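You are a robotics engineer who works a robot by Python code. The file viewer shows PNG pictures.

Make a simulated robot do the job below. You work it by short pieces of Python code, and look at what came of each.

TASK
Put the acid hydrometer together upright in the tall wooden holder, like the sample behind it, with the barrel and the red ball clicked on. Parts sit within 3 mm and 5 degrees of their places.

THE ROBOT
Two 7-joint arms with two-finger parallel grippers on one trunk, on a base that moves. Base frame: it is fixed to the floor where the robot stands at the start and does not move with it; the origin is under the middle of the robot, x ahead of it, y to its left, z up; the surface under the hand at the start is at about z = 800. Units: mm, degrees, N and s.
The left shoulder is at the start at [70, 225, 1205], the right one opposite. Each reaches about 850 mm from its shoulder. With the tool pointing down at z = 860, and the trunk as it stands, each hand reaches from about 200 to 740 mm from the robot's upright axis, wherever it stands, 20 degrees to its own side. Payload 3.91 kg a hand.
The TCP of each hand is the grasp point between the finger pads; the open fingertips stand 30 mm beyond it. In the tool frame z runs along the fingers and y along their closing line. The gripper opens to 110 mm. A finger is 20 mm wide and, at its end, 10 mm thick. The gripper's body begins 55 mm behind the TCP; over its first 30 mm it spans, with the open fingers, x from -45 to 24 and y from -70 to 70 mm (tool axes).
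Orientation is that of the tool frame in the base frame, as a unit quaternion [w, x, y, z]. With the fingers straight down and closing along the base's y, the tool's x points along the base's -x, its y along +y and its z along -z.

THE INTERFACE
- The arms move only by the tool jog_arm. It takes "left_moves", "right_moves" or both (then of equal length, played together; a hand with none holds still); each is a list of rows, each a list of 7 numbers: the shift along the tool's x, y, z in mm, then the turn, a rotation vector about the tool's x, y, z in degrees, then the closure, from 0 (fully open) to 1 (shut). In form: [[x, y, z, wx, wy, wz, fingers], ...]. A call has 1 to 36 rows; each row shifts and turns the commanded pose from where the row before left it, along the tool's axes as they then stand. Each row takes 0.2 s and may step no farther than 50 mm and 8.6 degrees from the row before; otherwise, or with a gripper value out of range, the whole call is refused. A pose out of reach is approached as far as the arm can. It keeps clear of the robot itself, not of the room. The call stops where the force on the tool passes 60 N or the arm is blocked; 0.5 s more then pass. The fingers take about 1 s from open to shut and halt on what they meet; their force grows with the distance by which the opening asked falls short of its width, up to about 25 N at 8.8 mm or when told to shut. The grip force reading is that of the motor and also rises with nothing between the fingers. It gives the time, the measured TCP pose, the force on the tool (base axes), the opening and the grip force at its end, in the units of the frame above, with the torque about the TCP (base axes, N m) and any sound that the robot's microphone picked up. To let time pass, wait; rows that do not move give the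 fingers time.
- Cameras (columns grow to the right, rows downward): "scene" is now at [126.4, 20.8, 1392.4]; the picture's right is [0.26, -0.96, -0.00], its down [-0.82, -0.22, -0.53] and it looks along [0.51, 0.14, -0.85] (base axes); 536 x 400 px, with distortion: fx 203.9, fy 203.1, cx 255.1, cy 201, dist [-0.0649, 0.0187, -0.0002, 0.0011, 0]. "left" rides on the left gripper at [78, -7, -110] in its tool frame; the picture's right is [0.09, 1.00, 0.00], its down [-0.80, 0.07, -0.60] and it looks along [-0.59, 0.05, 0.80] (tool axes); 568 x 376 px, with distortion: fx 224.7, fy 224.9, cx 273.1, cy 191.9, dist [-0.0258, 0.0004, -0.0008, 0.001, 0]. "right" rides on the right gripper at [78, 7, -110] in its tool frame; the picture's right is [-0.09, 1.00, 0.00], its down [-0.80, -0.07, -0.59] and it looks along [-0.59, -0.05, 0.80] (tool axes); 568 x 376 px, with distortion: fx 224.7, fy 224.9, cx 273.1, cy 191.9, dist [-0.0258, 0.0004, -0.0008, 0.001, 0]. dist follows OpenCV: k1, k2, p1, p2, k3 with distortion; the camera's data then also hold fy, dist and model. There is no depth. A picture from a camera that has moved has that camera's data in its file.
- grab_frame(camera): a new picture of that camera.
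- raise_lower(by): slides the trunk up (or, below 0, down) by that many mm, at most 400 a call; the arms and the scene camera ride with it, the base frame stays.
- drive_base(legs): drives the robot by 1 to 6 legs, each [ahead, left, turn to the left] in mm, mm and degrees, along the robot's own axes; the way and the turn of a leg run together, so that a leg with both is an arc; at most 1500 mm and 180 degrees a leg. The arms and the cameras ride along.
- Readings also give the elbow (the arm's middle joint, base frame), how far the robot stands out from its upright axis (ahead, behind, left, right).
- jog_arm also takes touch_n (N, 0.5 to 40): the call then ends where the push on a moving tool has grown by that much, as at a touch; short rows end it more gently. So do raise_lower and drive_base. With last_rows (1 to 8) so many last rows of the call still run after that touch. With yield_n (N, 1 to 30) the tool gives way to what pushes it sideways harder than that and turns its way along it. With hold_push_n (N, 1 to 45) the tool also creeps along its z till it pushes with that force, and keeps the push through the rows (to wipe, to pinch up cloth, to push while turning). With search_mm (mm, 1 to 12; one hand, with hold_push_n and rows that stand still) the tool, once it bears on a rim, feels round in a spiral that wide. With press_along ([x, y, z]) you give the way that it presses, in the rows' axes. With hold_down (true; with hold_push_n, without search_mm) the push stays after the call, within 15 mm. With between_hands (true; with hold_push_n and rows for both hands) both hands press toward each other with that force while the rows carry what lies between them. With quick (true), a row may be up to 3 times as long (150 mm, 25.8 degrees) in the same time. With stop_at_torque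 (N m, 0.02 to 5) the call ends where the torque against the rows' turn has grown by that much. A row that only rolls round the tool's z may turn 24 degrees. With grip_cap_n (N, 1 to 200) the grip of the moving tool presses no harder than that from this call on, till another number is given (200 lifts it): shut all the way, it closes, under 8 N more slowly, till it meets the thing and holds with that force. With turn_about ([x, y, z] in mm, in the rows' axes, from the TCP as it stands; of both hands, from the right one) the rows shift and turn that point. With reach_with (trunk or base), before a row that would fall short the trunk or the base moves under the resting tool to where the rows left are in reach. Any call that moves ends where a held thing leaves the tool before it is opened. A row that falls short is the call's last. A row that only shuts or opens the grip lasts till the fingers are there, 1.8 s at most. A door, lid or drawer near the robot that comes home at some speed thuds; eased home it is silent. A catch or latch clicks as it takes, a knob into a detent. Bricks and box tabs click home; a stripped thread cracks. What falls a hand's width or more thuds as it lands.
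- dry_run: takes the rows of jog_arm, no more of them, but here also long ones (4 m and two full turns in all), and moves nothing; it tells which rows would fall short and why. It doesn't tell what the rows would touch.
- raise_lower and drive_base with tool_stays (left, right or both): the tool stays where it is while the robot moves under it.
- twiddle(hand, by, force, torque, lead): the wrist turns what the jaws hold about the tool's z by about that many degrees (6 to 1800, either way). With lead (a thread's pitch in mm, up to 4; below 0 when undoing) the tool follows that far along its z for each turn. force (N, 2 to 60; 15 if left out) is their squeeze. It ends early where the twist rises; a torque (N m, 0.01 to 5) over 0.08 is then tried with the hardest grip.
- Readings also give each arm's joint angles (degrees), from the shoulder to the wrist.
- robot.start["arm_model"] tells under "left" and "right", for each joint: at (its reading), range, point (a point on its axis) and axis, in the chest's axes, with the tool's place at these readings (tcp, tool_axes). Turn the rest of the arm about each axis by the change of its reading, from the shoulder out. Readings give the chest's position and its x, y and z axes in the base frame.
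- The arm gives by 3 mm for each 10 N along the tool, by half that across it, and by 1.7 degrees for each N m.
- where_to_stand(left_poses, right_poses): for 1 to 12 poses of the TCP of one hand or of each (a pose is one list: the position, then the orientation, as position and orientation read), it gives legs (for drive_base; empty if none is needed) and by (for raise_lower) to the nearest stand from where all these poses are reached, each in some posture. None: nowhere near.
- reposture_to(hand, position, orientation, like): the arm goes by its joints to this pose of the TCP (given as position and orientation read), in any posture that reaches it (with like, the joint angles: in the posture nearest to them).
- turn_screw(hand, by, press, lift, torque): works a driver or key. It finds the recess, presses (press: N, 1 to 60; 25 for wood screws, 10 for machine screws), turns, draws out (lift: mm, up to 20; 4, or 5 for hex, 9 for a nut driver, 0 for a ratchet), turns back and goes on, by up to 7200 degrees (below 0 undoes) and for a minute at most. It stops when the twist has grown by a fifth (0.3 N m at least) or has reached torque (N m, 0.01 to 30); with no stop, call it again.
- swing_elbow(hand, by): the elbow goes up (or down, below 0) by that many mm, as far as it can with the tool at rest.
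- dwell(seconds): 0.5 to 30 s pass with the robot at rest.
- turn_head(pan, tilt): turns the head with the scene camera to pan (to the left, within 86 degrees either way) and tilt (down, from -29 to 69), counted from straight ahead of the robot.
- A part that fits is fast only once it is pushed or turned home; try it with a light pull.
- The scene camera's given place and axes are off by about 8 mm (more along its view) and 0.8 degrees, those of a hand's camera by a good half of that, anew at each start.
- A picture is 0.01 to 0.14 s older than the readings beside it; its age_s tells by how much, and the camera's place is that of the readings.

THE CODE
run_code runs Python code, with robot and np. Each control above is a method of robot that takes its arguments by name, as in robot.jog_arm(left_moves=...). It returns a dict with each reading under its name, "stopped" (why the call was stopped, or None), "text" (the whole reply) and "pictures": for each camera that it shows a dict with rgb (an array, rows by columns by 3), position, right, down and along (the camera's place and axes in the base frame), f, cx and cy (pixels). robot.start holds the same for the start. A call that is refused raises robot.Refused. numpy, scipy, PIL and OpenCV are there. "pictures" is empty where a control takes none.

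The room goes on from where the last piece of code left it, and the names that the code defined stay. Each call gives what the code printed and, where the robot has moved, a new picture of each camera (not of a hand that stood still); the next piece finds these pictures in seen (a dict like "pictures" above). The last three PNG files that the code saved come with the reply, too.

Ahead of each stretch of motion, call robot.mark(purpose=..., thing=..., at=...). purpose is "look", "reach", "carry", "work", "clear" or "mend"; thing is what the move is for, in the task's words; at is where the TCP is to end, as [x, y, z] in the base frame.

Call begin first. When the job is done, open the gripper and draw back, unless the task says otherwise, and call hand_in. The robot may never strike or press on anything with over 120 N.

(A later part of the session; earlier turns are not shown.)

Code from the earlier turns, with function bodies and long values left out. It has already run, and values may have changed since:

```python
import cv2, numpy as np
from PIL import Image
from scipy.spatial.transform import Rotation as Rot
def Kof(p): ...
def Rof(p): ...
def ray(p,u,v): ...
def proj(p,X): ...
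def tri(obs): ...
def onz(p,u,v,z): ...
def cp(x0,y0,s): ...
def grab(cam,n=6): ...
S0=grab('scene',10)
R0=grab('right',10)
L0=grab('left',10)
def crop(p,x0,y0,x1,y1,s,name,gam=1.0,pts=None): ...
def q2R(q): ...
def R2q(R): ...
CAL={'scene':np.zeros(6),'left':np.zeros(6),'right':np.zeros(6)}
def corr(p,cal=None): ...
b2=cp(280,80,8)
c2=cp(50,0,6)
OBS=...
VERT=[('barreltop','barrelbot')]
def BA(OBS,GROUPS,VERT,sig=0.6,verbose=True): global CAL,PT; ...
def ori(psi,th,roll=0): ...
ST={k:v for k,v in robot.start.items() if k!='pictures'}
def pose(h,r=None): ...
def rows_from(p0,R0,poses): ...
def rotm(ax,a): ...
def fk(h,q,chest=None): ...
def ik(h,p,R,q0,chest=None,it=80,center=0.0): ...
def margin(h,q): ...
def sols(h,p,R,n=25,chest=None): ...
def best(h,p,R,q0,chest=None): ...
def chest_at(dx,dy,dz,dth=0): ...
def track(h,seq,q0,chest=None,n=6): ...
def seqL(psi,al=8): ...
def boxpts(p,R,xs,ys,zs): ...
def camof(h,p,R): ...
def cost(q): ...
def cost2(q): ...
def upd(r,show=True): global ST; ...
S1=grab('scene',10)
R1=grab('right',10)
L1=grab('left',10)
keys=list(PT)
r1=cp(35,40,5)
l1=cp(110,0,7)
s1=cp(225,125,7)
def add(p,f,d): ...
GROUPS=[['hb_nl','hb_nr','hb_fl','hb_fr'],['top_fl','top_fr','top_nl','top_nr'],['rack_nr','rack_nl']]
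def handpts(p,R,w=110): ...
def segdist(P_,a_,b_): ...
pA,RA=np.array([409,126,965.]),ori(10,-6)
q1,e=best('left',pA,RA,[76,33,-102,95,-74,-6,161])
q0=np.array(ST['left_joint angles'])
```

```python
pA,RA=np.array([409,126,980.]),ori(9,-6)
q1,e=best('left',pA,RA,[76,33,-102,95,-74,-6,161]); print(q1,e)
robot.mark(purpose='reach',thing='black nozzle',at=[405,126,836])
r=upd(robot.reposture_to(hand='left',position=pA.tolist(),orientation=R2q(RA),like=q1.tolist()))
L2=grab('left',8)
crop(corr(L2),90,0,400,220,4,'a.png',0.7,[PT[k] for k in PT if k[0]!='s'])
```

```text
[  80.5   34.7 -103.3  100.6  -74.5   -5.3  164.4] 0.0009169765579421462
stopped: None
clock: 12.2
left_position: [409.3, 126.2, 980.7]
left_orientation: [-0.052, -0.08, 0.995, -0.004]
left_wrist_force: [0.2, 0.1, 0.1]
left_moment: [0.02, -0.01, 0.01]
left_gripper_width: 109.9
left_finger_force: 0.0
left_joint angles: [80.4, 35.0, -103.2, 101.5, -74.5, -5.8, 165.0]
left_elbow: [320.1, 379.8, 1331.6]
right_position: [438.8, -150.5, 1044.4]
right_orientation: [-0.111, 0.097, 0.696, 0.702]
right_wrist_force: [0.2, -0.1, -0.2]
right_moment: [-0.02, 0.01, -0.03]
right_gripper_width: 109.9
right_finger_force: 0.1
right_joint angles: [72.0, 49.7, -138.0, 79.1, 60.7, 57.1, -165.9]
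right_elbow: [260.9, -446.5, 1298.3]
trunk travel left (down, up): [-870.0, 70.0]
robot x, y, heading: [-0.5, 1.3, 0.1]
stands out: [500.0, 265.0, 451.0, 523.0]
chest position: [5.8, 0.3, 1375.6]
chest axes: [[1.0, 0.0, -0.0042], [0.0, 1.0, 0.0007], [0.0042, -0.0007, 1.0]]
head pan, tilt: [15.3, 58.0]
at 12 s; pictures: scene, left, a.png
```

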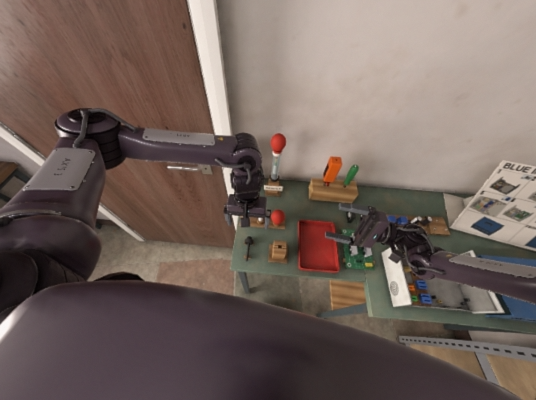

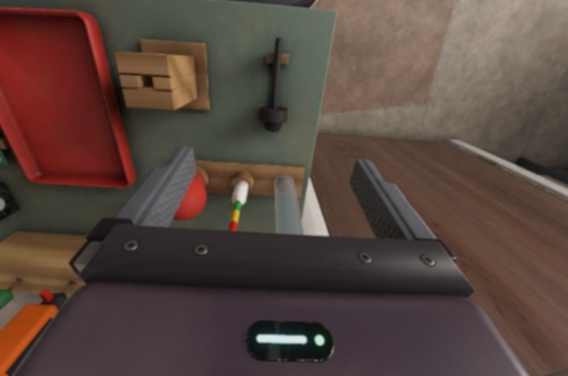

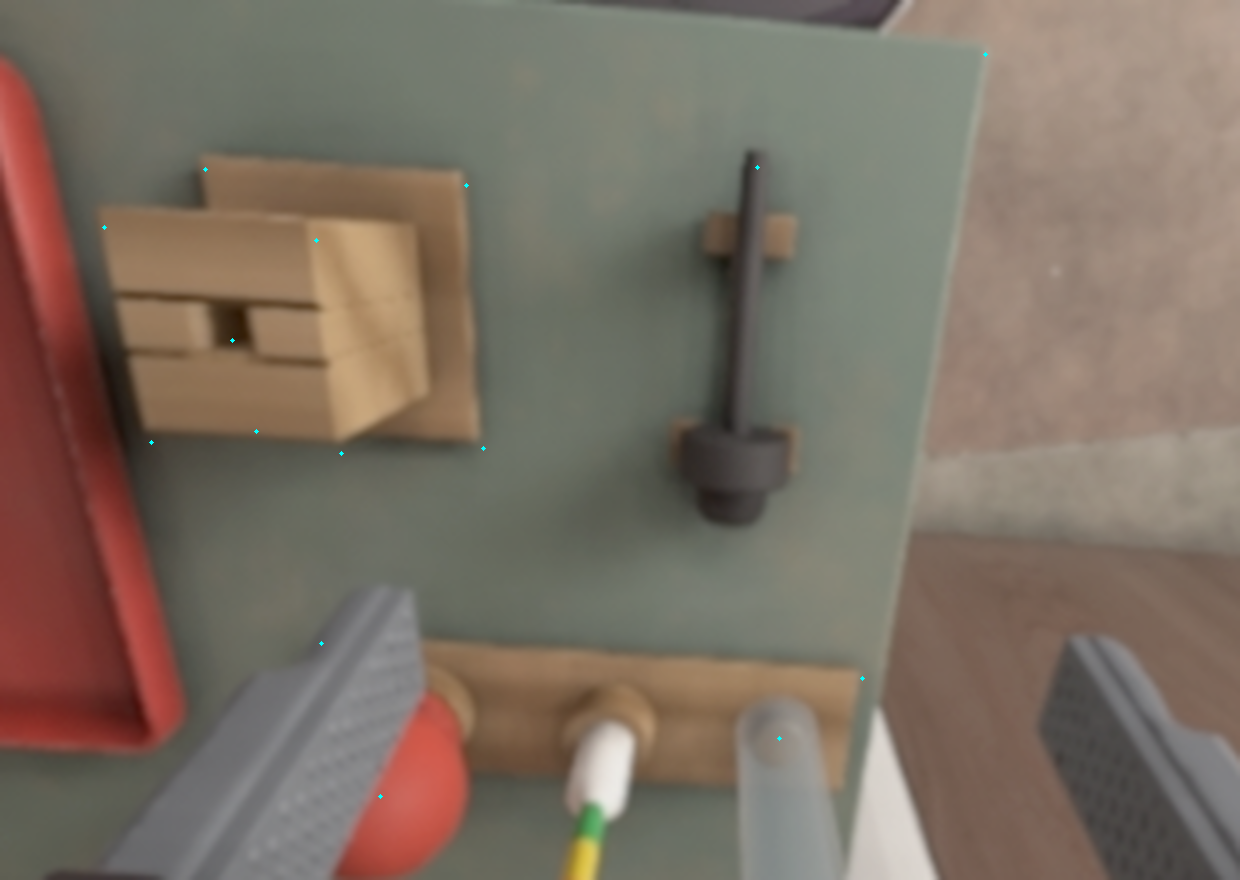

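```python
l2=cp(90,0,4)
add(L2,l2,{'hole':(224,329),'nozzletip':(757,153),'hb_nl':(464,172),'hb_nr':(203,155),'hb_fl':(481,440),'top_fl':(334,440),'top_fr':(144,428),'top_nl':(310,218),'top_nr':(99,207),'tablecorner':(987,47),'rack_nl':(859,667)})
np.set_printoptions(precision=2,suppress=True,linewidth=220)
VERT2=VERT+[('sball','sflange')]
BA(OBS,GROUPS,VERT2)
pl,Rl=pose('left')
fp=[pl+Rl@[x,y,30] for x in(10,-10) for y in(-55,55)]
print(proj(L2,fp),proj(corr(L2),fp))
crop(corr(L2),160,130,220,200,12,'a.png',0.7,fp)
crop(corr(L2),335,140,395,210,12,'b.png',0.7,fp)
crop(corr(L2),240,25,310,145,9,'c.png',0.55)
```

```text
scene [-2.11 -6.18 -2.43 -0.19  0.09 -0.54] [2.67 3.17 3.47 0.26 0.23 0.24]
left [ 1.84  0.01 -0.15  0.09  0.49 -0.65] [1.41 1.45 1.57 0.1  0.12 0.13]
right [ 0.64  0.96 -4.62  0.29  0.2  -0.08] [1.35 1.43 1.58 0.18 0.17 0.19]
hole [383.65   6.44 882.89] [1.72 1.12 1.24] [(0.6, 0.1), (0.1, 0.2), (-0.2, -0.7), (0.7, 0.9), (0.1, 0.4), (0.4, 0.5), (0.4, -0.5)]
ball [508.59  38.07 865.5 ] [1.89 1.32 1.86] [(-0.1, -0.6), (-0.0, -0.2), (0.1, -0.3), (-0.2, 0.4), (0.1, 0.3)]
floattop [499.73 104.23 927.46] [1.82 1.35 1.24] [(-0.1, 0.1), (0.1, -0.5), (0.4, 0.1), (-0.1, 0.6), (0.1, 0.6)]
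barreltop [489.64 162.64 956.68] [1.84 1.4  1.32] [(-0.5, 0.6), (-0.3, -0.2), (0.3, 0.3), (-0.4, 0.6), (-0.0, 0.6)]
barrelbot [489.62 162.42 811.12] [1.89 1.45 3.35] [(-0.0, -0.8), (0.6, -0.3)]
nozzletip [322.63 111.41 819.44] [1.87 1.42 1.9 ] [(0.0, 0.2), (0.4, 0.2), (-0.1, -0.1), (-0.0, 0.3), (-0.2, 0.1)]
hb_nl [344.24  35.46 808.24] [1.79 1.2  1.47] [(-0.5, -0.6), (0.6, -0.3), (-0.7, -0.5), (-0.1, -0.2), (0.0, 0.7), (0.2, 0.3), (-0.1, 0.4)]
hb_nr [356.1  -34.09 808.24] [1.75 1.07 1.47] [(-0.3, 0.5), (0.2, -0.2), (-0.8, -0.4), (0.0, -0.3), (0.1, 1.0), (-0.3, 0.5), (-0.2, 0.7)]
hb_fl [412.74  46.96 808.27] [1.78 1.2  1.48] [(-0.0, -0.4), (-0.1, -0.4), (0.1, 0.4), (-0.0, -0.0)]
top_fl [402.2   30.53 883.45] [1.72 1.14 1.08] [(0.7, -0.7), (-0.6, 0.9), (0.2, -1.3), (-0.1, 0.1), (0.2, -0.0), (0.4, 0.0)]
top_fr [409.28 -12.25 883.45] [1.69 1.08 1.08] [(-0.6, 0.3), (-0.1, -1.0), (0.3, 0.4), (0.2, -0.2), (0.3, 0.1)]
top_nl [359.43  24.48 883.45] [1.77 1.15 1.09] [(-1.0, -2.2), (0.1, -0.6), (0.3, -0.4), (-0.1, 0.3), (0.0, 1.0)]
rack_nr [490.87  -1.14 807.89] [1.99 1.47 1.66] [(-0.3, 0.5), (0.3, -0.4)]
rack_nl [460.09 184.5  807.88] [1.92 1.51 1.64] [(0.2, -0.3), (-0.4, -1.1), (-0.4, 0.3), (-0.2, 0.3), (0.6, 0.7)]
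tablecorner [283.74 164.41 801.24] [1.99 1.65 2.33] [(-0.4, -0.7), (0.5, 0.2), (-0.4, 0.4), (-0.0, -0.6), (-0.2, -0.5)]
top_nr [366.5  -18.41 883.4 ] [1.74 1.1  1.09] [(0.2, -0.7), (-0.3, 0.4), (-0.2, -1.1), (-0.1, 0.5)]
hb_fr [423.05 -21.81 808.34] [1.83 1.44 1.48] [(-0.6, 0.4), (1.6, -0.0)]
sball [ 673.35   88.77 1087.59] [9.03 2.23 6.55] [(0.2, -0.2), (-0.1, 0.1)]
sflange [673.36  88.76 894.85] [9.04 2.24 9.59] [(-0.1, 0.3), (0.0, -0.2)]
[[195.48 146.78]
 [355.58 159.64]
 [198.66 172.17]
 [347.47 183.31]] [[194.45 147.5 ]
 [354.69 158.29]
 [198.1  172.75]
 [346.98 182.1 ]]
at 12 s; pictures: a.png, b.png, c.png
```

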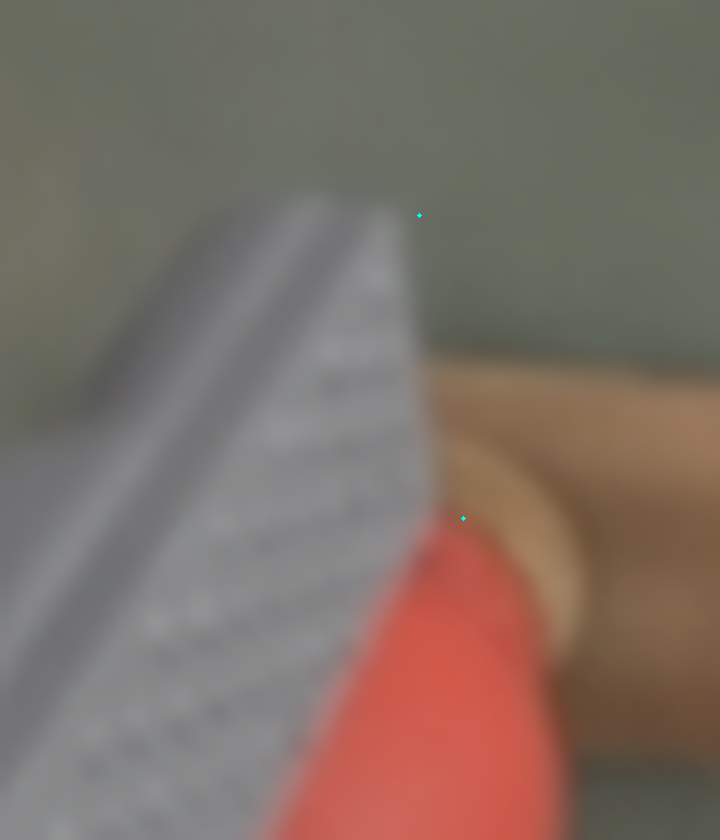

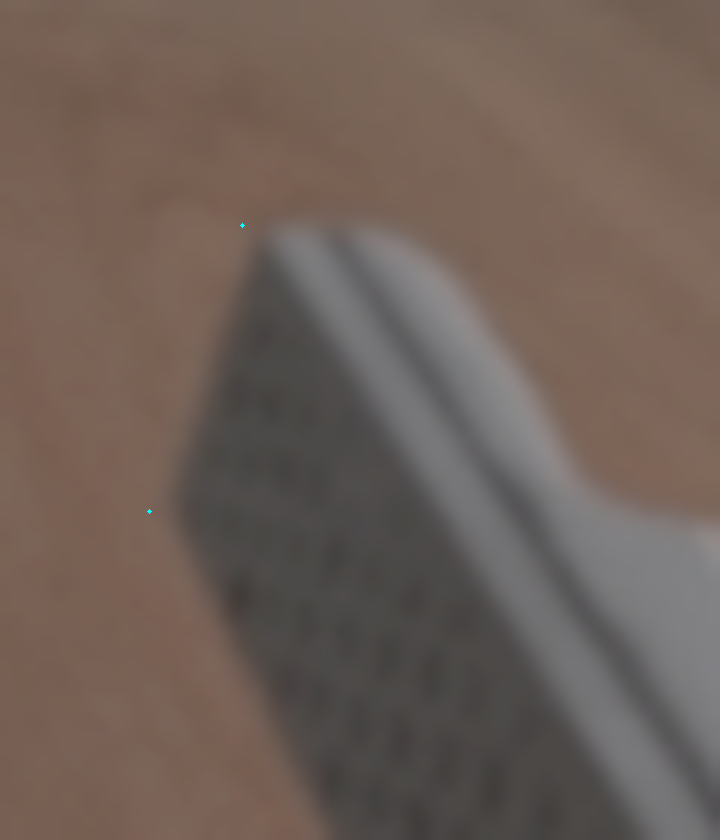

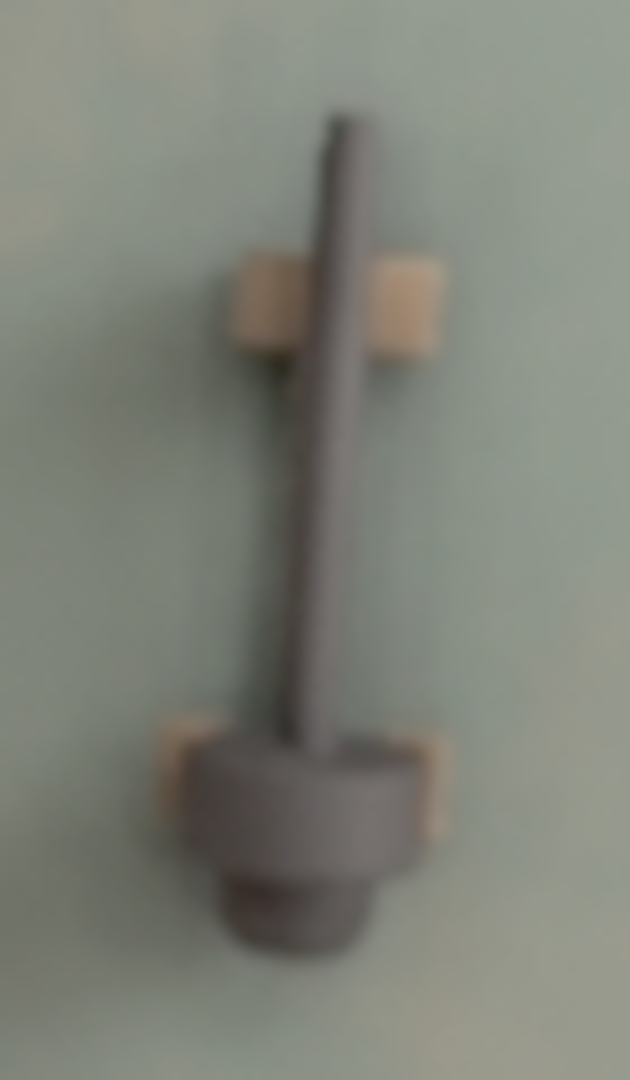

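```python
def circ(c,ax,r,n=48):
    ax=np.array(ax,float);ax/=np.linalg.norm(ax); e1=np.cross(ax,[0,0,1.] if abs(ax[2])<.9 else [1.,0,0]);e1/=np.linalg.norm(e1);e2=np.cross(ax,e1)
    t=np.linspace(0,2*np.pi,n,endpoint=False); return np.array(c)+r*(np.outer(np.cos(t),e1)+np.outer(np.sin(t),e2))
def crop(p,x0,y0,x1,y1,s,name=None,gam=1.0,pts=None,rad=1):
    im=p['rgb'][y0:y1,x0:x1]
    im=(255*(im/255.)**gam).astype(np.uint8)
    im=cv2.resize(im,None,fx=s,fy=s,interpolation=cv2.INTER_LANCZOS4)
    if pts is not None:
        for u,v in proj(p,pts):
            cv2.circle(im,(int(round((u-x0+.5)*s-.5)),int(round((v-y0+.5)*s-.5))),rad,(0,255,255),-1)
    if name: Image.fromarray(im).save(name)
    return im
def side(ims,name):
    H=max(i.shape[0] for i in ims); Image.fromarray(np.hstack([np.pad(i,((0,H-i.shape[0]),(0,6),(0,0))) for i in ims])).save(name)
n2=cp(240,25,9)
for (u,v) in [(350,115),(310,752),(181,790),(428,815),(297,955)]: print(onz(corr(L2),*n2(u,v),819.5))
print('block',tri([(corr(L2),*n2(452,737)),(corr(L0),*c2(893,262)),(corr(R0),*b2(828,355))]),tri([(corr(L2),*n2(165,715)),(corr(R0),*b2(660,388))]))
print('block2',tri([(corr(L2),*n2(447,260)),(corr(R0),*b2(812,120)),(corr(L1),*l1(700,55))]))
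def noz(tip,ax,Lt=75,tf=14,lp=14,rt=3.2,rf=16,rp=10.5):
    ax=np.array(ax)/np.linalg.norm(ax)
    return np.vstack([circ(tip,ax,rt,12),circ(tip+ax*Lt,ax,rt,12),circ(tip+ax*Lt,ax,rf),circ(tip+ax*(Lt+tf),ax,rf),circ(tip+ax*(Lt+tf+lp),ax,rp,30)])
tip=PT['nozzletip'].copy(); ax=np.array([np.cos(np.radians(10)),np.sin(np.radians(10)),0])
M=noz(tip,ax,Lt=72)
side([crop(corr(L2),250,25,300,145,8,None,0.55,M),crop(corr(L0),155,0,210,75,8,None,0.55,M),crop(corr(R0),350,80,400,155,8,None,0.55,M)],'a.png')
```

```text
[322.12 111.02 819.5 ]
[391.13 122.98 819.5 ]
[399.72 107.5  819.5 ]
[395.31 140.14 819.5 ]
[417.51 127.49 819.5 ]
block (array([387.8 , 142.2 , 803.63]), [array([-0.3,  0.3]), array([ 0.2, -0.6]), array([-0.1,  0.3])]) (array([392.62, 103.87, 804.3 ]), [array([ 0.6, -0.7]), array([-0.4,  0.6])])
block2 (array([332.83, 126.36, 809.69]), [array([ 0.2, -0.2]), array([-0. , -0.1]), array([-0. ,  0.2])])
at 12 s; pictures: a.png
```

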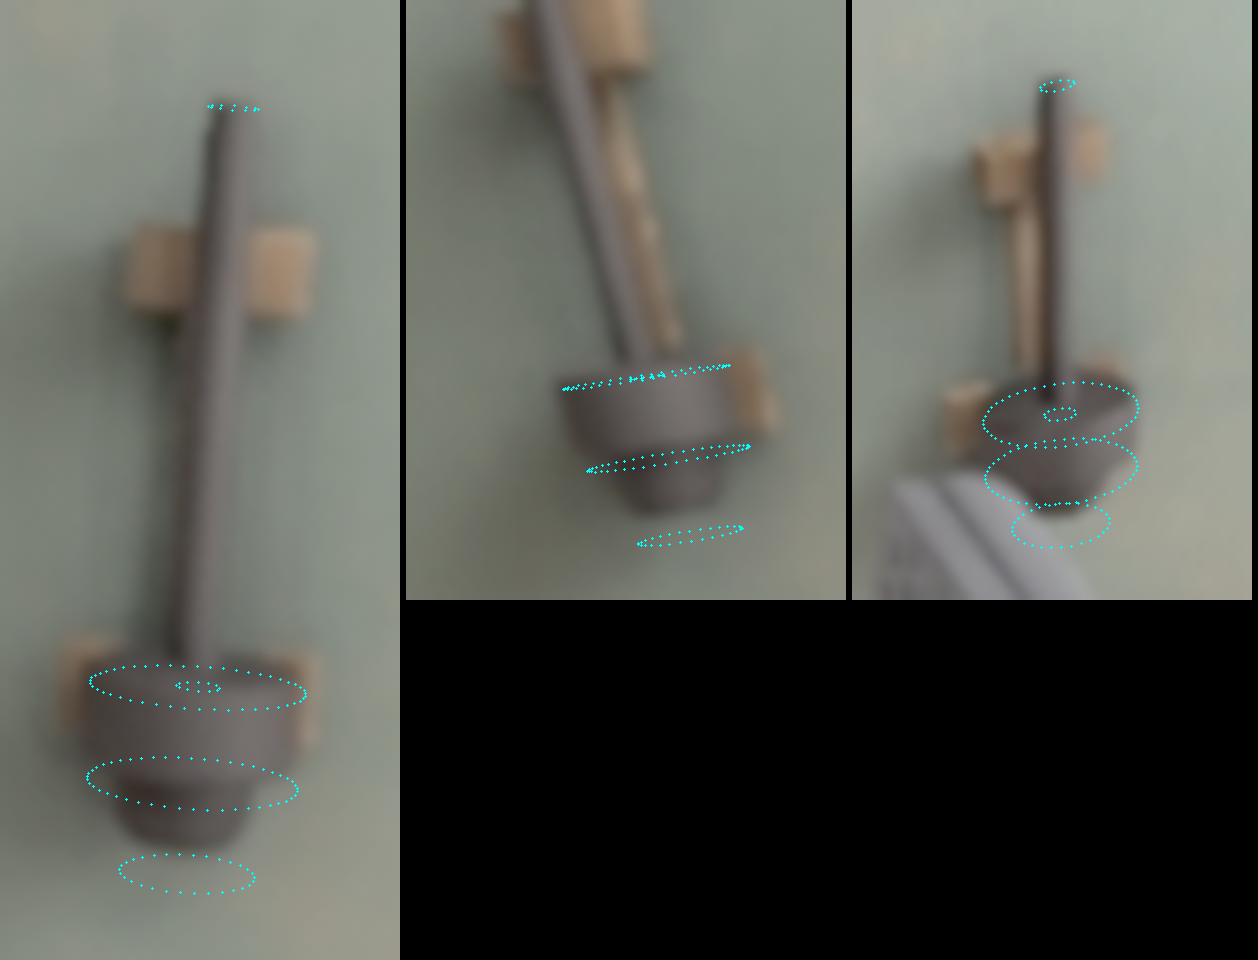

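```python
from scipy.interpolate import PchipInterpolator
from scipy.spatial.transform import RotationSpline
GR={'left':0.0,'right':0.0}
def plan(h,wps,v=25,w=6.5,gend=None,nmin=2,gspan=(0,1)):
    """smooth path through the waypoints [(p,R)], eased at both ends; returns poses with closure"""
    p0,R0=pose(h); Ps=[p0]+[np.array(x[0],float) for x in wps]; Rs=[R0]+[x[1] for x in wps]
    d=[max(np.linalg.norm(Ps[i+1]-Ps[i])/v,np.degrees(Rot.from_matrix(Rs[i].T@Rs[i+1]).magnitude())/w,1e-3) for i in range(len(wps))]
    t=np.concatenate([[0],np.cumsum(d)]); fP=PchipInterpolator(t,np.array(Ps)); 
    from scipy.spatial.transform import Slerp
    fR=Slerp(t,Rot.from_matrix(np.array(Rs)))
    n=max(nmin,int(np.ceil(t[-1]))+2)
    sp=np.array([min(1,(i+.6)/2,(n-i-.5)/2.5) for i in range(n)]); tt=np.minimum(np.cumsum(sp)/sp.sum()*t[-1],t[-1])
    g0=GR[h]; g1=g0 if gend is None else gend
    return [(fP(x),fR(x).as_matrix(),g0+(g1-g0)*float(np.clip(((i+1)/n-gspan[0])/(gspan[1]-gspan[0]),0,1))) for i,x in enumerate(tt)]
def short(r,h):
    print('stopped:',r['stopped'],'| t',r['clock'],'| p',r[h+'_position'],'| F',r[h+'_wrist_force'],'| M',r[h+'_moment'],'| w',r[h+'_gripper_width'],r[h+'_finger_force'],'| q',r[h+'_joint angles'])
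    known=('clock','left_','right_','trunk','robot x','stands','chest','head')
    ex=[l for l in r['text'].split('\n') if not l.startswith(known)]
    if ex: print('   >>',' / '.join(ex))
def run(h,poses,dry=False,**kw):
    rows=rows_from(*pose(h),poses)
    if dry: print(len(rows),'rows:',robot.dry_run(**{h+'_moves':rows})['text'][:400]); return
    r=upd(robot.jog_arm(**{h+'_moves':rows},**kw),False); GR[h]=poses[-1][2]; short(r,h)
    p,R=pose(h); print('   err',p-poses[-1][0],np.degrees(Rot.from_matrix(R@poses[-1][1].T).as_rotvec())); return r
def clos(w): return 1-w/110
ax=np.array([np.cos(np.radians(9.5)),np.sin(np.radians(9.5)),0]); RG=ori(9.5,-7)
G=tip+ax*84.5; pG=G-RG[:,2]*21
print(G,pG)
pth=plan('left',[(pG-RG[:,2]*40,RG)],gend=clos(56))
run('left',pth,dry=True)
print(robot.dry_run(left_moves=rows_from(*pose('left'),[(pG,RG,.5),([400,125,890],RG,1),([375,85,960],ori(-20,35),1),([366,18,985],ori(-30,83),1),([366,18,895],ori(-30,83),1)]))['text'])
run('left',pth)
L3=grab('left',8)
M=noz(tip,ax,Lt=70.5,lp=10,rp=10)
crop(corr(L3),220,0,330,190,6,'a.png',0.55,M)
```

```text
[405.97 125.36 819.44] [408.49 125.78 840.29]
7 rows: every row is in reach
every row is in reach
stopped: None | t 14.0 | p [413.0, 126.3, 878.7] | F [0.5, -0.2, -0.5] | M [-0.05, 0.0, 0.0] | w 55.7 0.0 | q [71.1, 29.4, -108.7, 86.8, -63.6, -8.6, 155.9]
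   >> left joints allow a turn about the tool's z of: [350.0, -20.0]
   err [-0.3  -0.29 -1.29] [-0.26  0.11 -0.41]
at 14 s; pictures: scene, left, a.png
```

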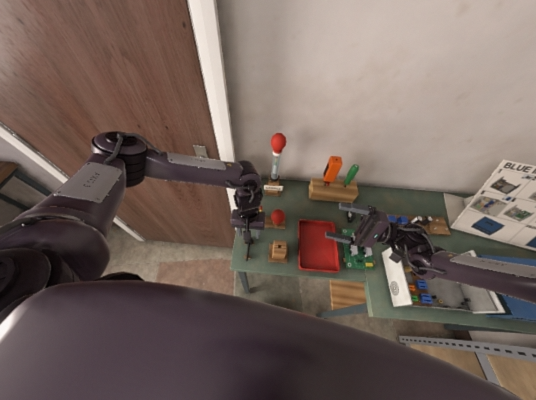

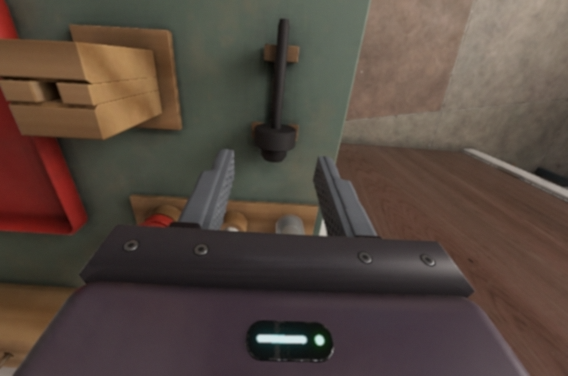

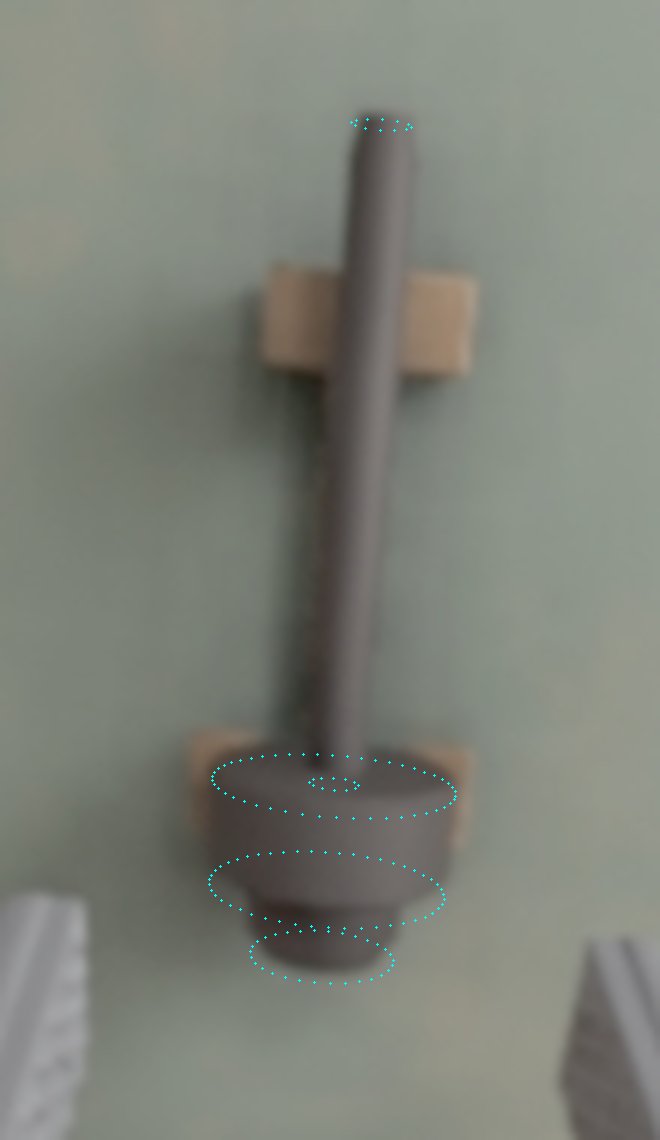

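```python
l3=cp(220,0,6)
crop(corr(L3),0,10,200,150,5,'b.png',0.7,[PT[k] for k in PT if k[0]!='s'])
lat=np.cross([0,0,1],ax)
def lad(s0,l): return [tip+ax*s0+lat*l+[0,0,z-tip[2]] for z in(802,806,810,814)]
M=np.array(lad(68.5,18)+lad(68.5,-18)+lad(81,18)+lad(81,-18))
side([crop(corr(L3),245,110,305,170,8,None,0.55,M),crop(corr(L0),165,30,210,70,12,None,0.55,M),crop(corr(R0),355,115,395,150,12,None,0.55,M)],'a.png')
side([crop(corr(R1),98,72,135,112,14,None,0.55),crop(corr(L3),255,35,310,75,14,None,0.55)],'c.png')
```

```text
at 14 s; pictures: b.png, a.png, c.png
```

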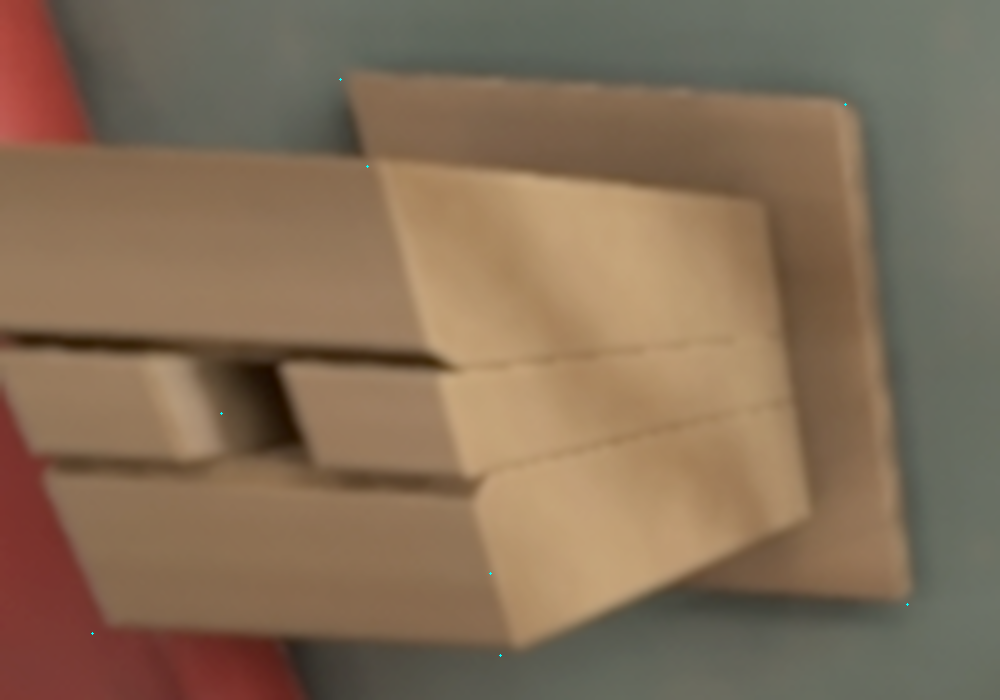

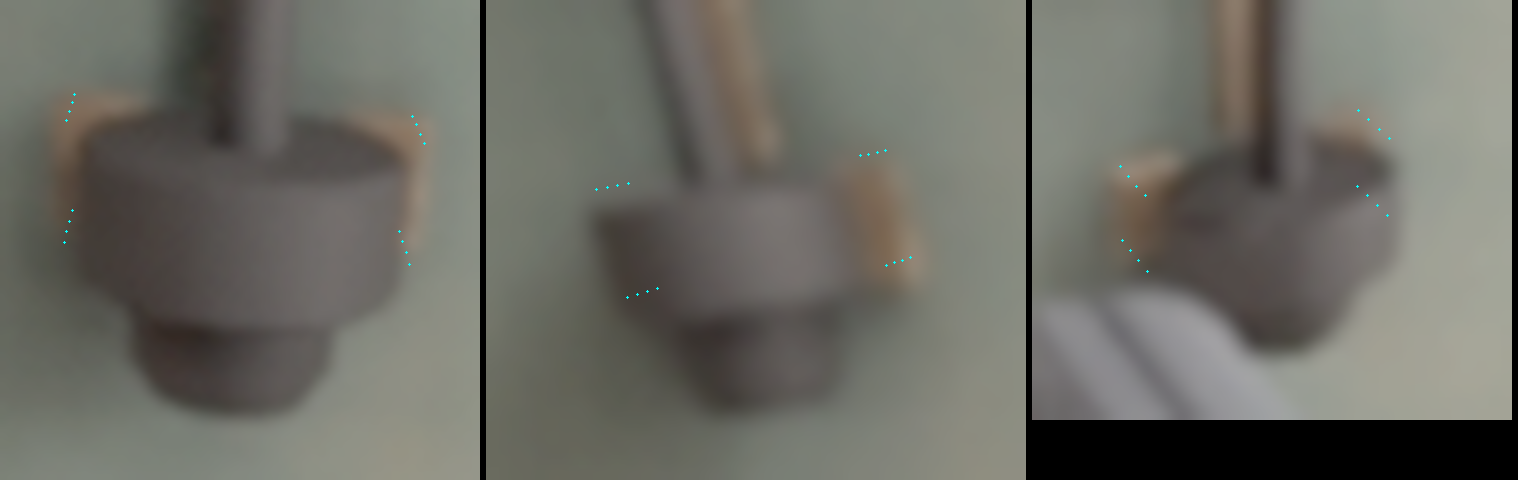

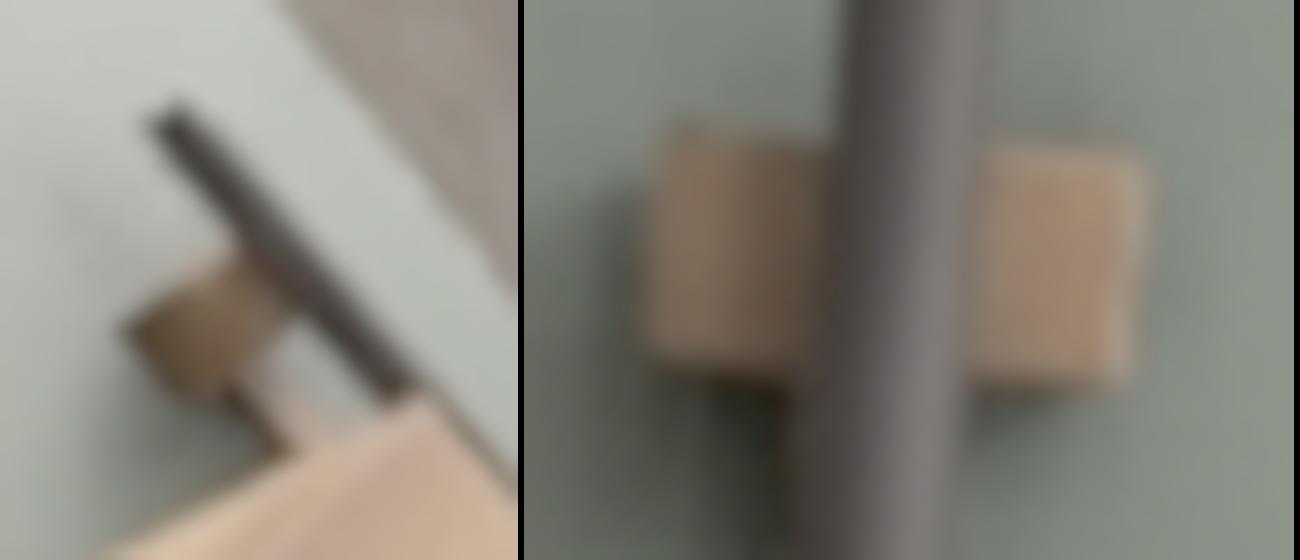

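```python
h3=cp(0,10,5)
add(L3,h3,{'hb_nl':(848,101),'hb_nr':(349,72),'hb_fl':(906,598),'top_fl':(513,650),'top_fr':(107,623),'top_nl':(379,160)})
add(L3,l3,{'nozzletip':(383,114)})
OBS['top_nl']=[o for o in OBS['top_nl'] if o[0] is not R0]
BA(OBS,GROUPS,VERT2,verbose=False)
print(CAL); print({k:PT[k] for k in ['hole','nozzletip','top_fl','top_fr','top_nl','top_nr','barreltop','floattop','ball']})
print('top centre',np.mean([PT[k] for k in GROUPS[1]],0))
tip=PT['nozzletip'].copy()
fl=[onz(corr(L3),*l3(u,v),tip[2]) for u,v in[(210,830),(452,845)]]; print(fl,np.mean(fl,0),np.linalg.norm(fl[0]-fl[1]))
fb=onz(corr(L3),*l3(333,772),tip[2]); print(fb,np.linalg.norm(fb-tip))
d=np.mean(fl,0)-tip; yaw=np.degrees(np.arctan2(d[1],d[0])); print(yaw)
ax=d/np.linalg.norm(d); RG=ori(yaw,-7)
G=tip+ax*84; pG=G-RG[:,2]*21.5; print(G,pG)
robot.mark(purpose='reach',thing='black nozzle',at=pG.round().tolist())
r=run('left',plan('left',[(pG,RG)],v=15),touch_n=4)
L4=grab('left',6)
M=noz(tip,ax,Lt=70.5,lp=10,rp=10)
crop(corr(L4),200,0,350,210,5,'a.png',0.55,M)
```

```text
{'scene': array([-2.84, -5.31, -5.67, -0.19,  0.15, -0.5 ]), 'left': array([ 2.81,  0.16, -1.72, -0.02,  0.35, -0.6 ]), 'right': array([ 0.35,  1.35, -6.66,  0.12,  0.13, -0.07])}
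{'hole': array([382.63,   6.84, 882.34]), 'nozzletip': array([320.47, 112.34, 819.18]), 'top_fl': array([401.39,  31.29, 882.47]), 'top_fr': array([408.32, -11.81, 882.44]), 'top_nl': array([358.03,  24.7 , 882.41]), 'top_nr': array([365.43, -18.38, 882.44]), 'barreltop': array([488.57, 164.01, 956.93]), 'floattop': array([498.87, 105.42, 927.32]), 'ball': array([507.88,  39.  , 864.88])}
top centre [383.29   6.45 882.44]
[array([401.11, 109.51, 819.18]), array([395.64, 141.79, 819.18])] [398.37 125.65 819.18] 32.74650187360048
[389.81 123.79 819.18] 70.27818595778409
9.691324189786139
[403.27 126.48 819.18] [405.85 126.93 840.52]
stopped: None | t 16.0 | p [406.6, 126.8, 841.2] | F [0.8, -0.5, 0.1] | M [-0.01, 0.04, 0.01] | w 55.7 0.0 | q [66.8, 27.0, -109.8, 81.2, -60.3, -9.9, 153.7]
   >> left joints allow a turn about the tool's z of: [340.0, -30.0]
   err [ 0.75 -0.13  0.68] [ 0.46  0.17 -0.07]
at 16 s; pictures: scene, left, a.png
```

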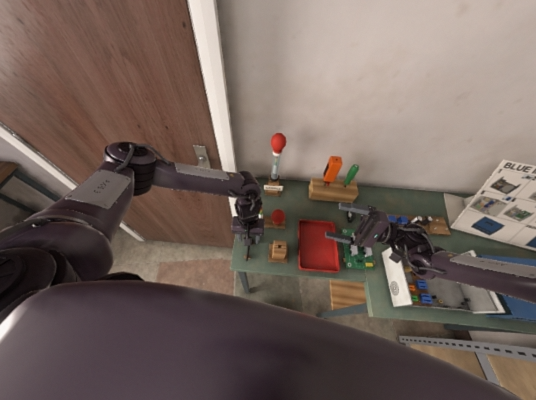

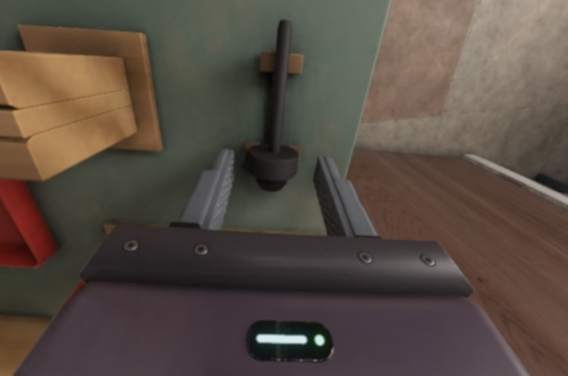

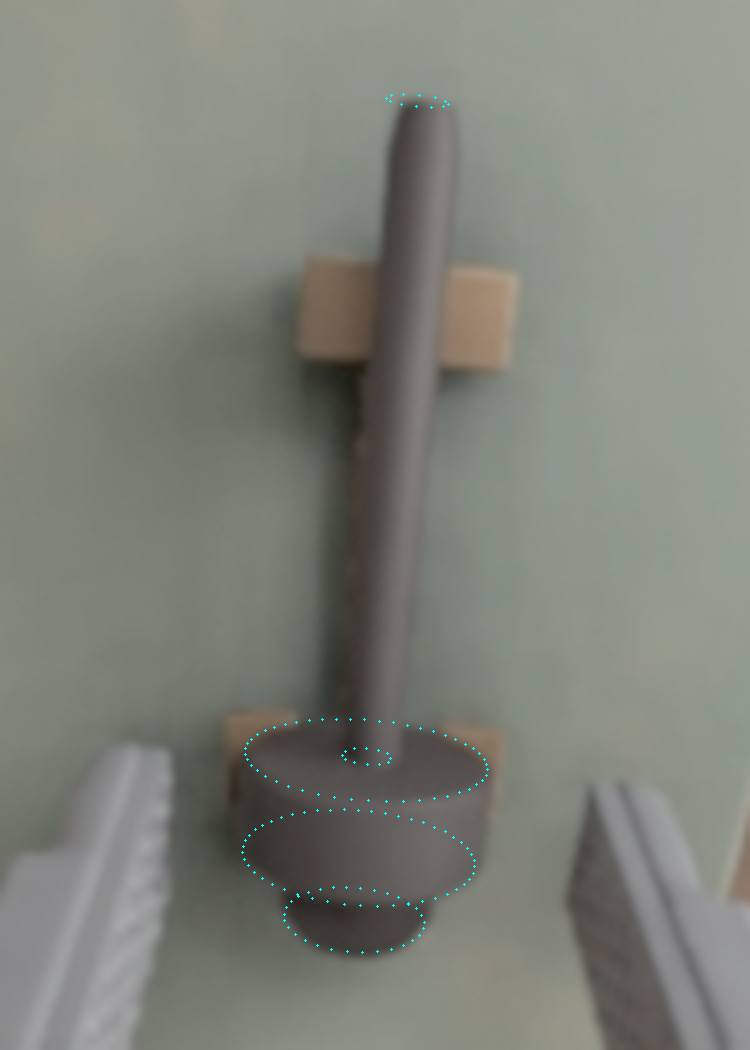

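```python
def grip(h,g,**kw):
    r=upd(robot.jog_arm(**{h+'_moves':[[0,0,0,0,0,0,g]]},**kw),False); GR[h]=g; short(r,h); return r
grip('left',1.0)
L5=grab('left',6)
pl,Rl=pose('left'); pgr,Rgr=pl.copy(),Rl.copy()
crop(corr(L5),200,0,350,210,5,'a.png',0.55,M)
```

```text
stopped: None | t 17.4 | p [406.2, 127.1, 841.1] | F [0.9, -0.5, 1.0] | M [0.0, -0.03, -0.04] | w 32.5 24.9 | q [66.8, 26.9, -109.7, 81.4, -60.3, -10.3, 153.9]
   >> left joints allow a turn about the tool's z of: [340.0, -30.0]
at 17 s; pictures: scene, left, a.png
```

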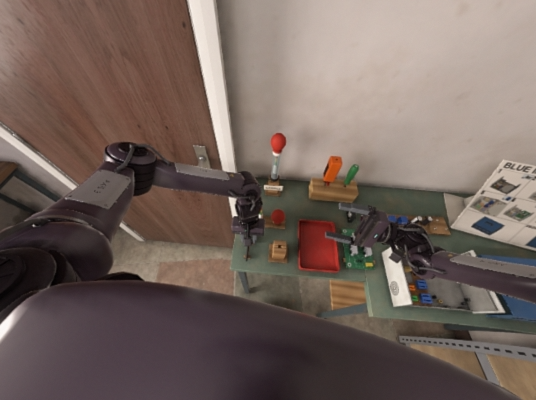

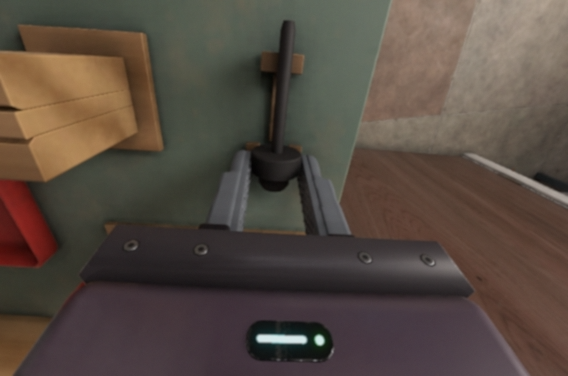

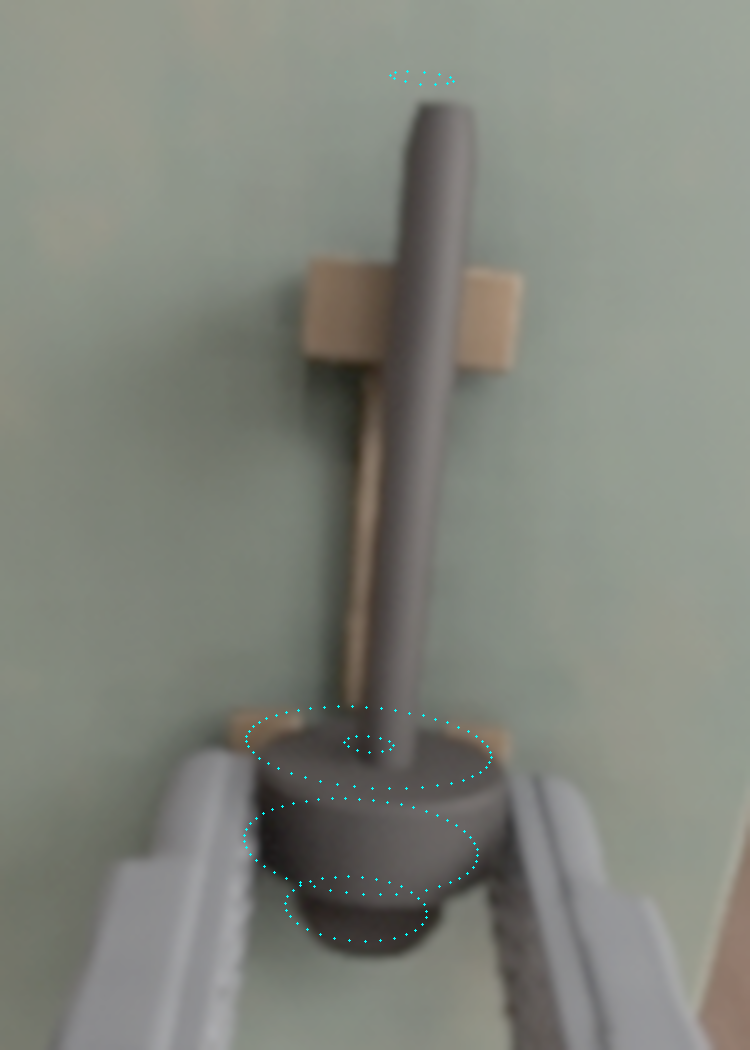

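```python
np.set_printoptions(precision=3,suppress=True,linewidth=220)
for p in (L4,L5): print(p['position'],p['right'],p['down'],p['along'])
print(np.degrees(Rot.from_matrix(Rof(L5).T@Rof(L4)).as_rotvec()))
print(seen['left']['position'],seen['left']['along'], L5['rd'].keys())
print(ST['left_orientation'],ST['chest axes'],ST['chest position'])
c=camof('left',pl,Rl); print(c['position'],c['along'])
g4=cv2.cvtColor(L4['rgb'],cv2.COLOR_RGB2GRAY).astype(np.float32);g5=cv2.cvtColor(L5['rgb'],cv2.COLOR_RGB2GRAY).astype(np.float32)
for (x0,y0,x1,y1) in [(0,10,180,190),(400,20,568,200),(100,230,450,376)]: print(cv2.phaseCorrelate(g4[y0:y1,x0:x1].copy(),g5[y0:y1,x0:x1].copy(),cv2.createHanningWindow((x1-x0,y1-y0),cv2.CV_32F)))
np.set_printoptions(precision=2,suppress=True,linewidth=220)
```

```text
[344.1 107.5 960.1] [-0.253  0.967  0.018] [0.845 0.212 0.492] [ 0.472  0.14  -0.871]
[345.3 107.  959.5] [-0.253  0.967  0.021] [0.842 0.21  0.496] [ 0.476  0.143 -0.868]
[ 0.246 -0.265  0.013]
[345.3 107.  959.5] [ 0.476  0.143 -0.868] dict_keys(['stopped', 'text', 'taken'])
[-0.061, -0.085, 0.995, -0.001] [[1.0, 0.0, -0.004], [0.0, 1.0, 0.0009], [0.004, -0.0009, 1.0]] [6.0, -1.4, 1375.1]
[345.541 105.542 959.236] [ 0.474  0.142 -0.869]
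((1.5206745465548153, 0.6773132236072854), 0.9652006496617823)
((-0.40468454542140364, -1.040099452106631), 0.9923212502915182)
((0.024516991542299138, 0.025816915559474296), 0.924183666087963)
at 17 s; pictures: none, as the robot has not moved
```

```python
def toolcam(h,p):
    """the picture's camera in the tool frame (free of pose noise)"""
    sg=1 if h=='right' else -1
    c=camof(h,np.zeros(3),np.eye(3)); c['rgb']=p['rgb']; return corr(c)
T5=toolcam('left',L5); print(T5['position'],T5['along'],T5['right'])
def onplane(p,u,v,P0,n):
    o,d=ray(p,u,v); return o+d*((P0-o)@n)/(d@n)
nt=Rgr.T@[0,0,1]; P0=Rgr.T@(G-pgr)
l5=cp(200,0,5)
tipT=onplane(T5,*l5(445,103),P0,nt); fbT=onplane(T5,*l5(389,757),P0,nt); print(tipT,fbT,np.linalg.norm(tipT-fbT),P0)
uT=(tipT-fbT)/np.linalg.norm(tipT-fbT); print(uT,np.degrees(np.arcsin(uT[2])))
HOLE=np.array([383.0,6.6,882.4])
RI=ori(-25,90-np.degrees(np.arcsin(-uT[2])) if uT[2]<0 else 90-np.degrees(np.arcsin(uT[2])))
print('axis in base',RI@uT)
pI=HOLE+[0,0,14]-RI@tipT; print(pI)
wps=[(pgr+[-3,0,45],Rgr),([385,100,945],ori(-3,22)),([372,52,985],ori(-16,58)),(pI,RI)]
pth=plan('left',wps,v=24,w=6.5)
for p,R,g in pth:
    H=handpts(p,R,33); N=np.array([p+R@(tipT-uT*s) for s in np.linspace(0,94,12)])
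    print(p.round(),'tip',N[0].round(),'barrel',round(segdist(H,[489,164,810],[489,164,957])-16),'holder',round(segdist(np.vstack([H,N]),[383,7,800],[383,7,860])),'minz',H[:,2].min().round())
run('left',pth,dry=True)
```

```text
[  78.46   -7.28 -111.12] [-0.59  0.05  0.8 ] [ 0.08  1.   -0.  ]
[82.03  0.61 32.13] [12.47  0.83 23.62] 70.08129862946275 [ 0.31 -0.29 22.12]
[ 0.99 -0.    0.12] 6.974031648746463
axis in base [-0. -0. -1.]
[362.87  15.32 981.72]
[406. 127. 849.] tip [322. 113. 827.] barrel 16 holder 69 minz 818.0
[405. 127. 870.] tip [320. 113. 848.] barrel 20 holder 84 minz 838.0
[403. 127. 889.] tip [319. 114. 866.] barrel 25 holder 91 minz 858.0
[400. 124. 904.] tip [318. 115. 872.] barrel 33 holder 90 minz 874.0
[396. 119. 917.] tip [318. 114. 877.] barrel 45 holder 88 minz 886.0
[391. 112. 929.] tip [318. 111. 880.] barrel 60 holder 85 minz 897.0
[387. 105. 938.] tip [319. 107. 883.] barrel 72 holder 84 minz 907.0
[384.  98. 947.] tip [322. 102. 885.] barrel 75 holder 84 minz 916.0
[382.  91. 957.] tip [327.  96. 888.] barrel 78 holder 86 minz 925.0
[380.  83. 966.] tip [332.  89. 892.] barrel 82 holder 89 minz 935.0
[377.  75. 974.] tip [338.  81. 895.] barrel 87 holder 93 minz 944.0
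[375.  66. 980.] tip [345.  72. 898.] barrel 94 holder 85 minz 952.0
[373.  58. 984.] tip [352.  63. 899.] barrel 103 holder 75 minz 958.0
[371.  49. 985.] tip [359.  53. 898.] barrel 111 holder 65 minz 949.0
[369.  41. 985.] tip [365.  42. 897.] barrel 120 holder 54 minz 933.0
[367.  32. 984.] tip [372.  30. 896.] barrel 129 holder 44 minz 917.0
[365.  23. 983.] tip [378.  17. 896.] barrel 138 holder 38 minz 901.0
[363.  17. 982.] tip [382.   9. 896.] barrel 144 holder 36 minz 892.0
[363.  15. 982.] tip [383.   7. 896.] barrel 145 holder 36 minz 889.0
19 rows: left hand would fall short: row 14, 15, 16, 17 (row 14: joint 3, 7 at its end (1 is at the shoulder); short by 5.0 mm and 5.0 degrees; another posture of the arm reaches the last pose; with reach_with the robot looks for a place from which the rows are in reach)
at 17 s; pictures: scene
```

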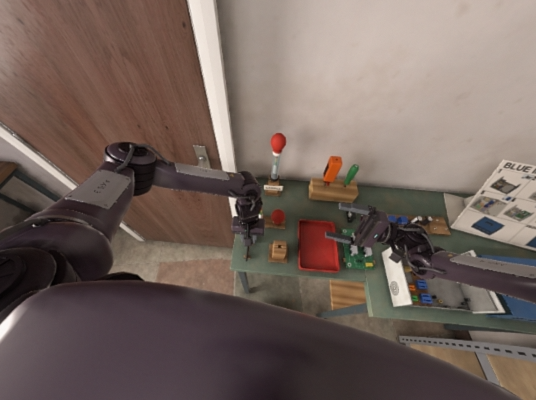

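```python
def dry(h,poses): return robot.dry_run(**{h+'_moves':rows_from(*pose(h),poses)})['text'][:200]
cands={}
for psi in (-25,-30,-35):
  RI=ori(psi,83); pI=HOLE+[0,0,14]-RI@tipT
  for nm,mid in {'a':[([388,105,930],ori(-15,20)),([372,60,975],ori(-30,55))],'b':[([392,115,915],ori(-20,20)),([378,85,950],ori(-38,58))],'c':[([392,115,915],ori(-8,25)),([380,90,940],ori(-25,65))]}.items():
    pth=plan('left',[(pgr+[-3,0,40],Rgr)]+mid+[(pI,RI)],v=24,w=6.5); cands[psi,nm]=pth
    print(psi,nm,len(pth),dry('left',pth+[(pI-[0,0,40],RI,1),(pI-[0,0,85],RI,1)]))
```

```text
-25 a 20 every row is in reach
-25 b 21 every row is in reach
-25 c 20 every row is in reach
-30 a 20 every row is in reach
-30 b 21 every row is in reach
-30 c 20 every row is in reach
-35 a 20 every row is in reach
-35 b 21 every row is in reach
-35 c 20 every row is in reach
at 17 s; pictures: scene
```

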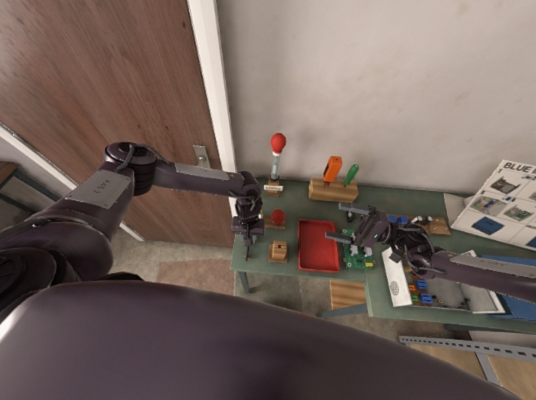

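```python
RI=ori(-30,83); pI=HOLE+[0,0,12]-RI@tipT
pth=plan('left',[(pgr+[-3,0,40],Rgr),([388,105,932],ori(-15,20)),([372,60,977],ori(-30,55)),(pI,RI)],v=24,w=6.5)
mb=mh=999
for p,R,g in pth:
    H=handpts(p,R,33); N=np.array([p+R@(tipT-uT*s) for s in np.linspace(0,94,12)])
    mb=min(mb,segdist(H,[489,164,810],[489,164,957])-16)
    A=np.vstack([H,N]); near=np.linalg.norm(A[:,:2]-HOLE[:2],axis=1)<45
    if near.any(): mh=min(mh,A[near,2].min()-HOLE[2])
print(mb,mh,dry('left',pth))
assert mb>10 and mh>8
robot.mark(purpose='carry',thing='black nozzle',at=(pI-[0,0,82]).round().tolist())
r=run('left',pth)
L6=grab('left',8);R6=grab('right',8)
side([crop(L6,200,0,360,200,4,None,0.7),crop(R6,90,60,230,170,6,None,0.7)],'a.png')
```

```text
16.51962533690483 8.841549968830236 every row is in reach
stopped: None | t 21.7 | p [364.1, 17.7, 981.1] | F [-0.1, -0.8, -0.3] | M [0.01, 0.03, 0.01] | w 32.5 25.1 | q [37.5, 33.5, -125.9, 103.8, 78.7, -17.0, 35.1]
   >> left joints allow a turn about the tool's z of: [210.0, -140.0]
   err [0.36 0.68 1.37] [-0.16  0.09  0.13]
at 22 s; pictures: scene, left, a.png
```

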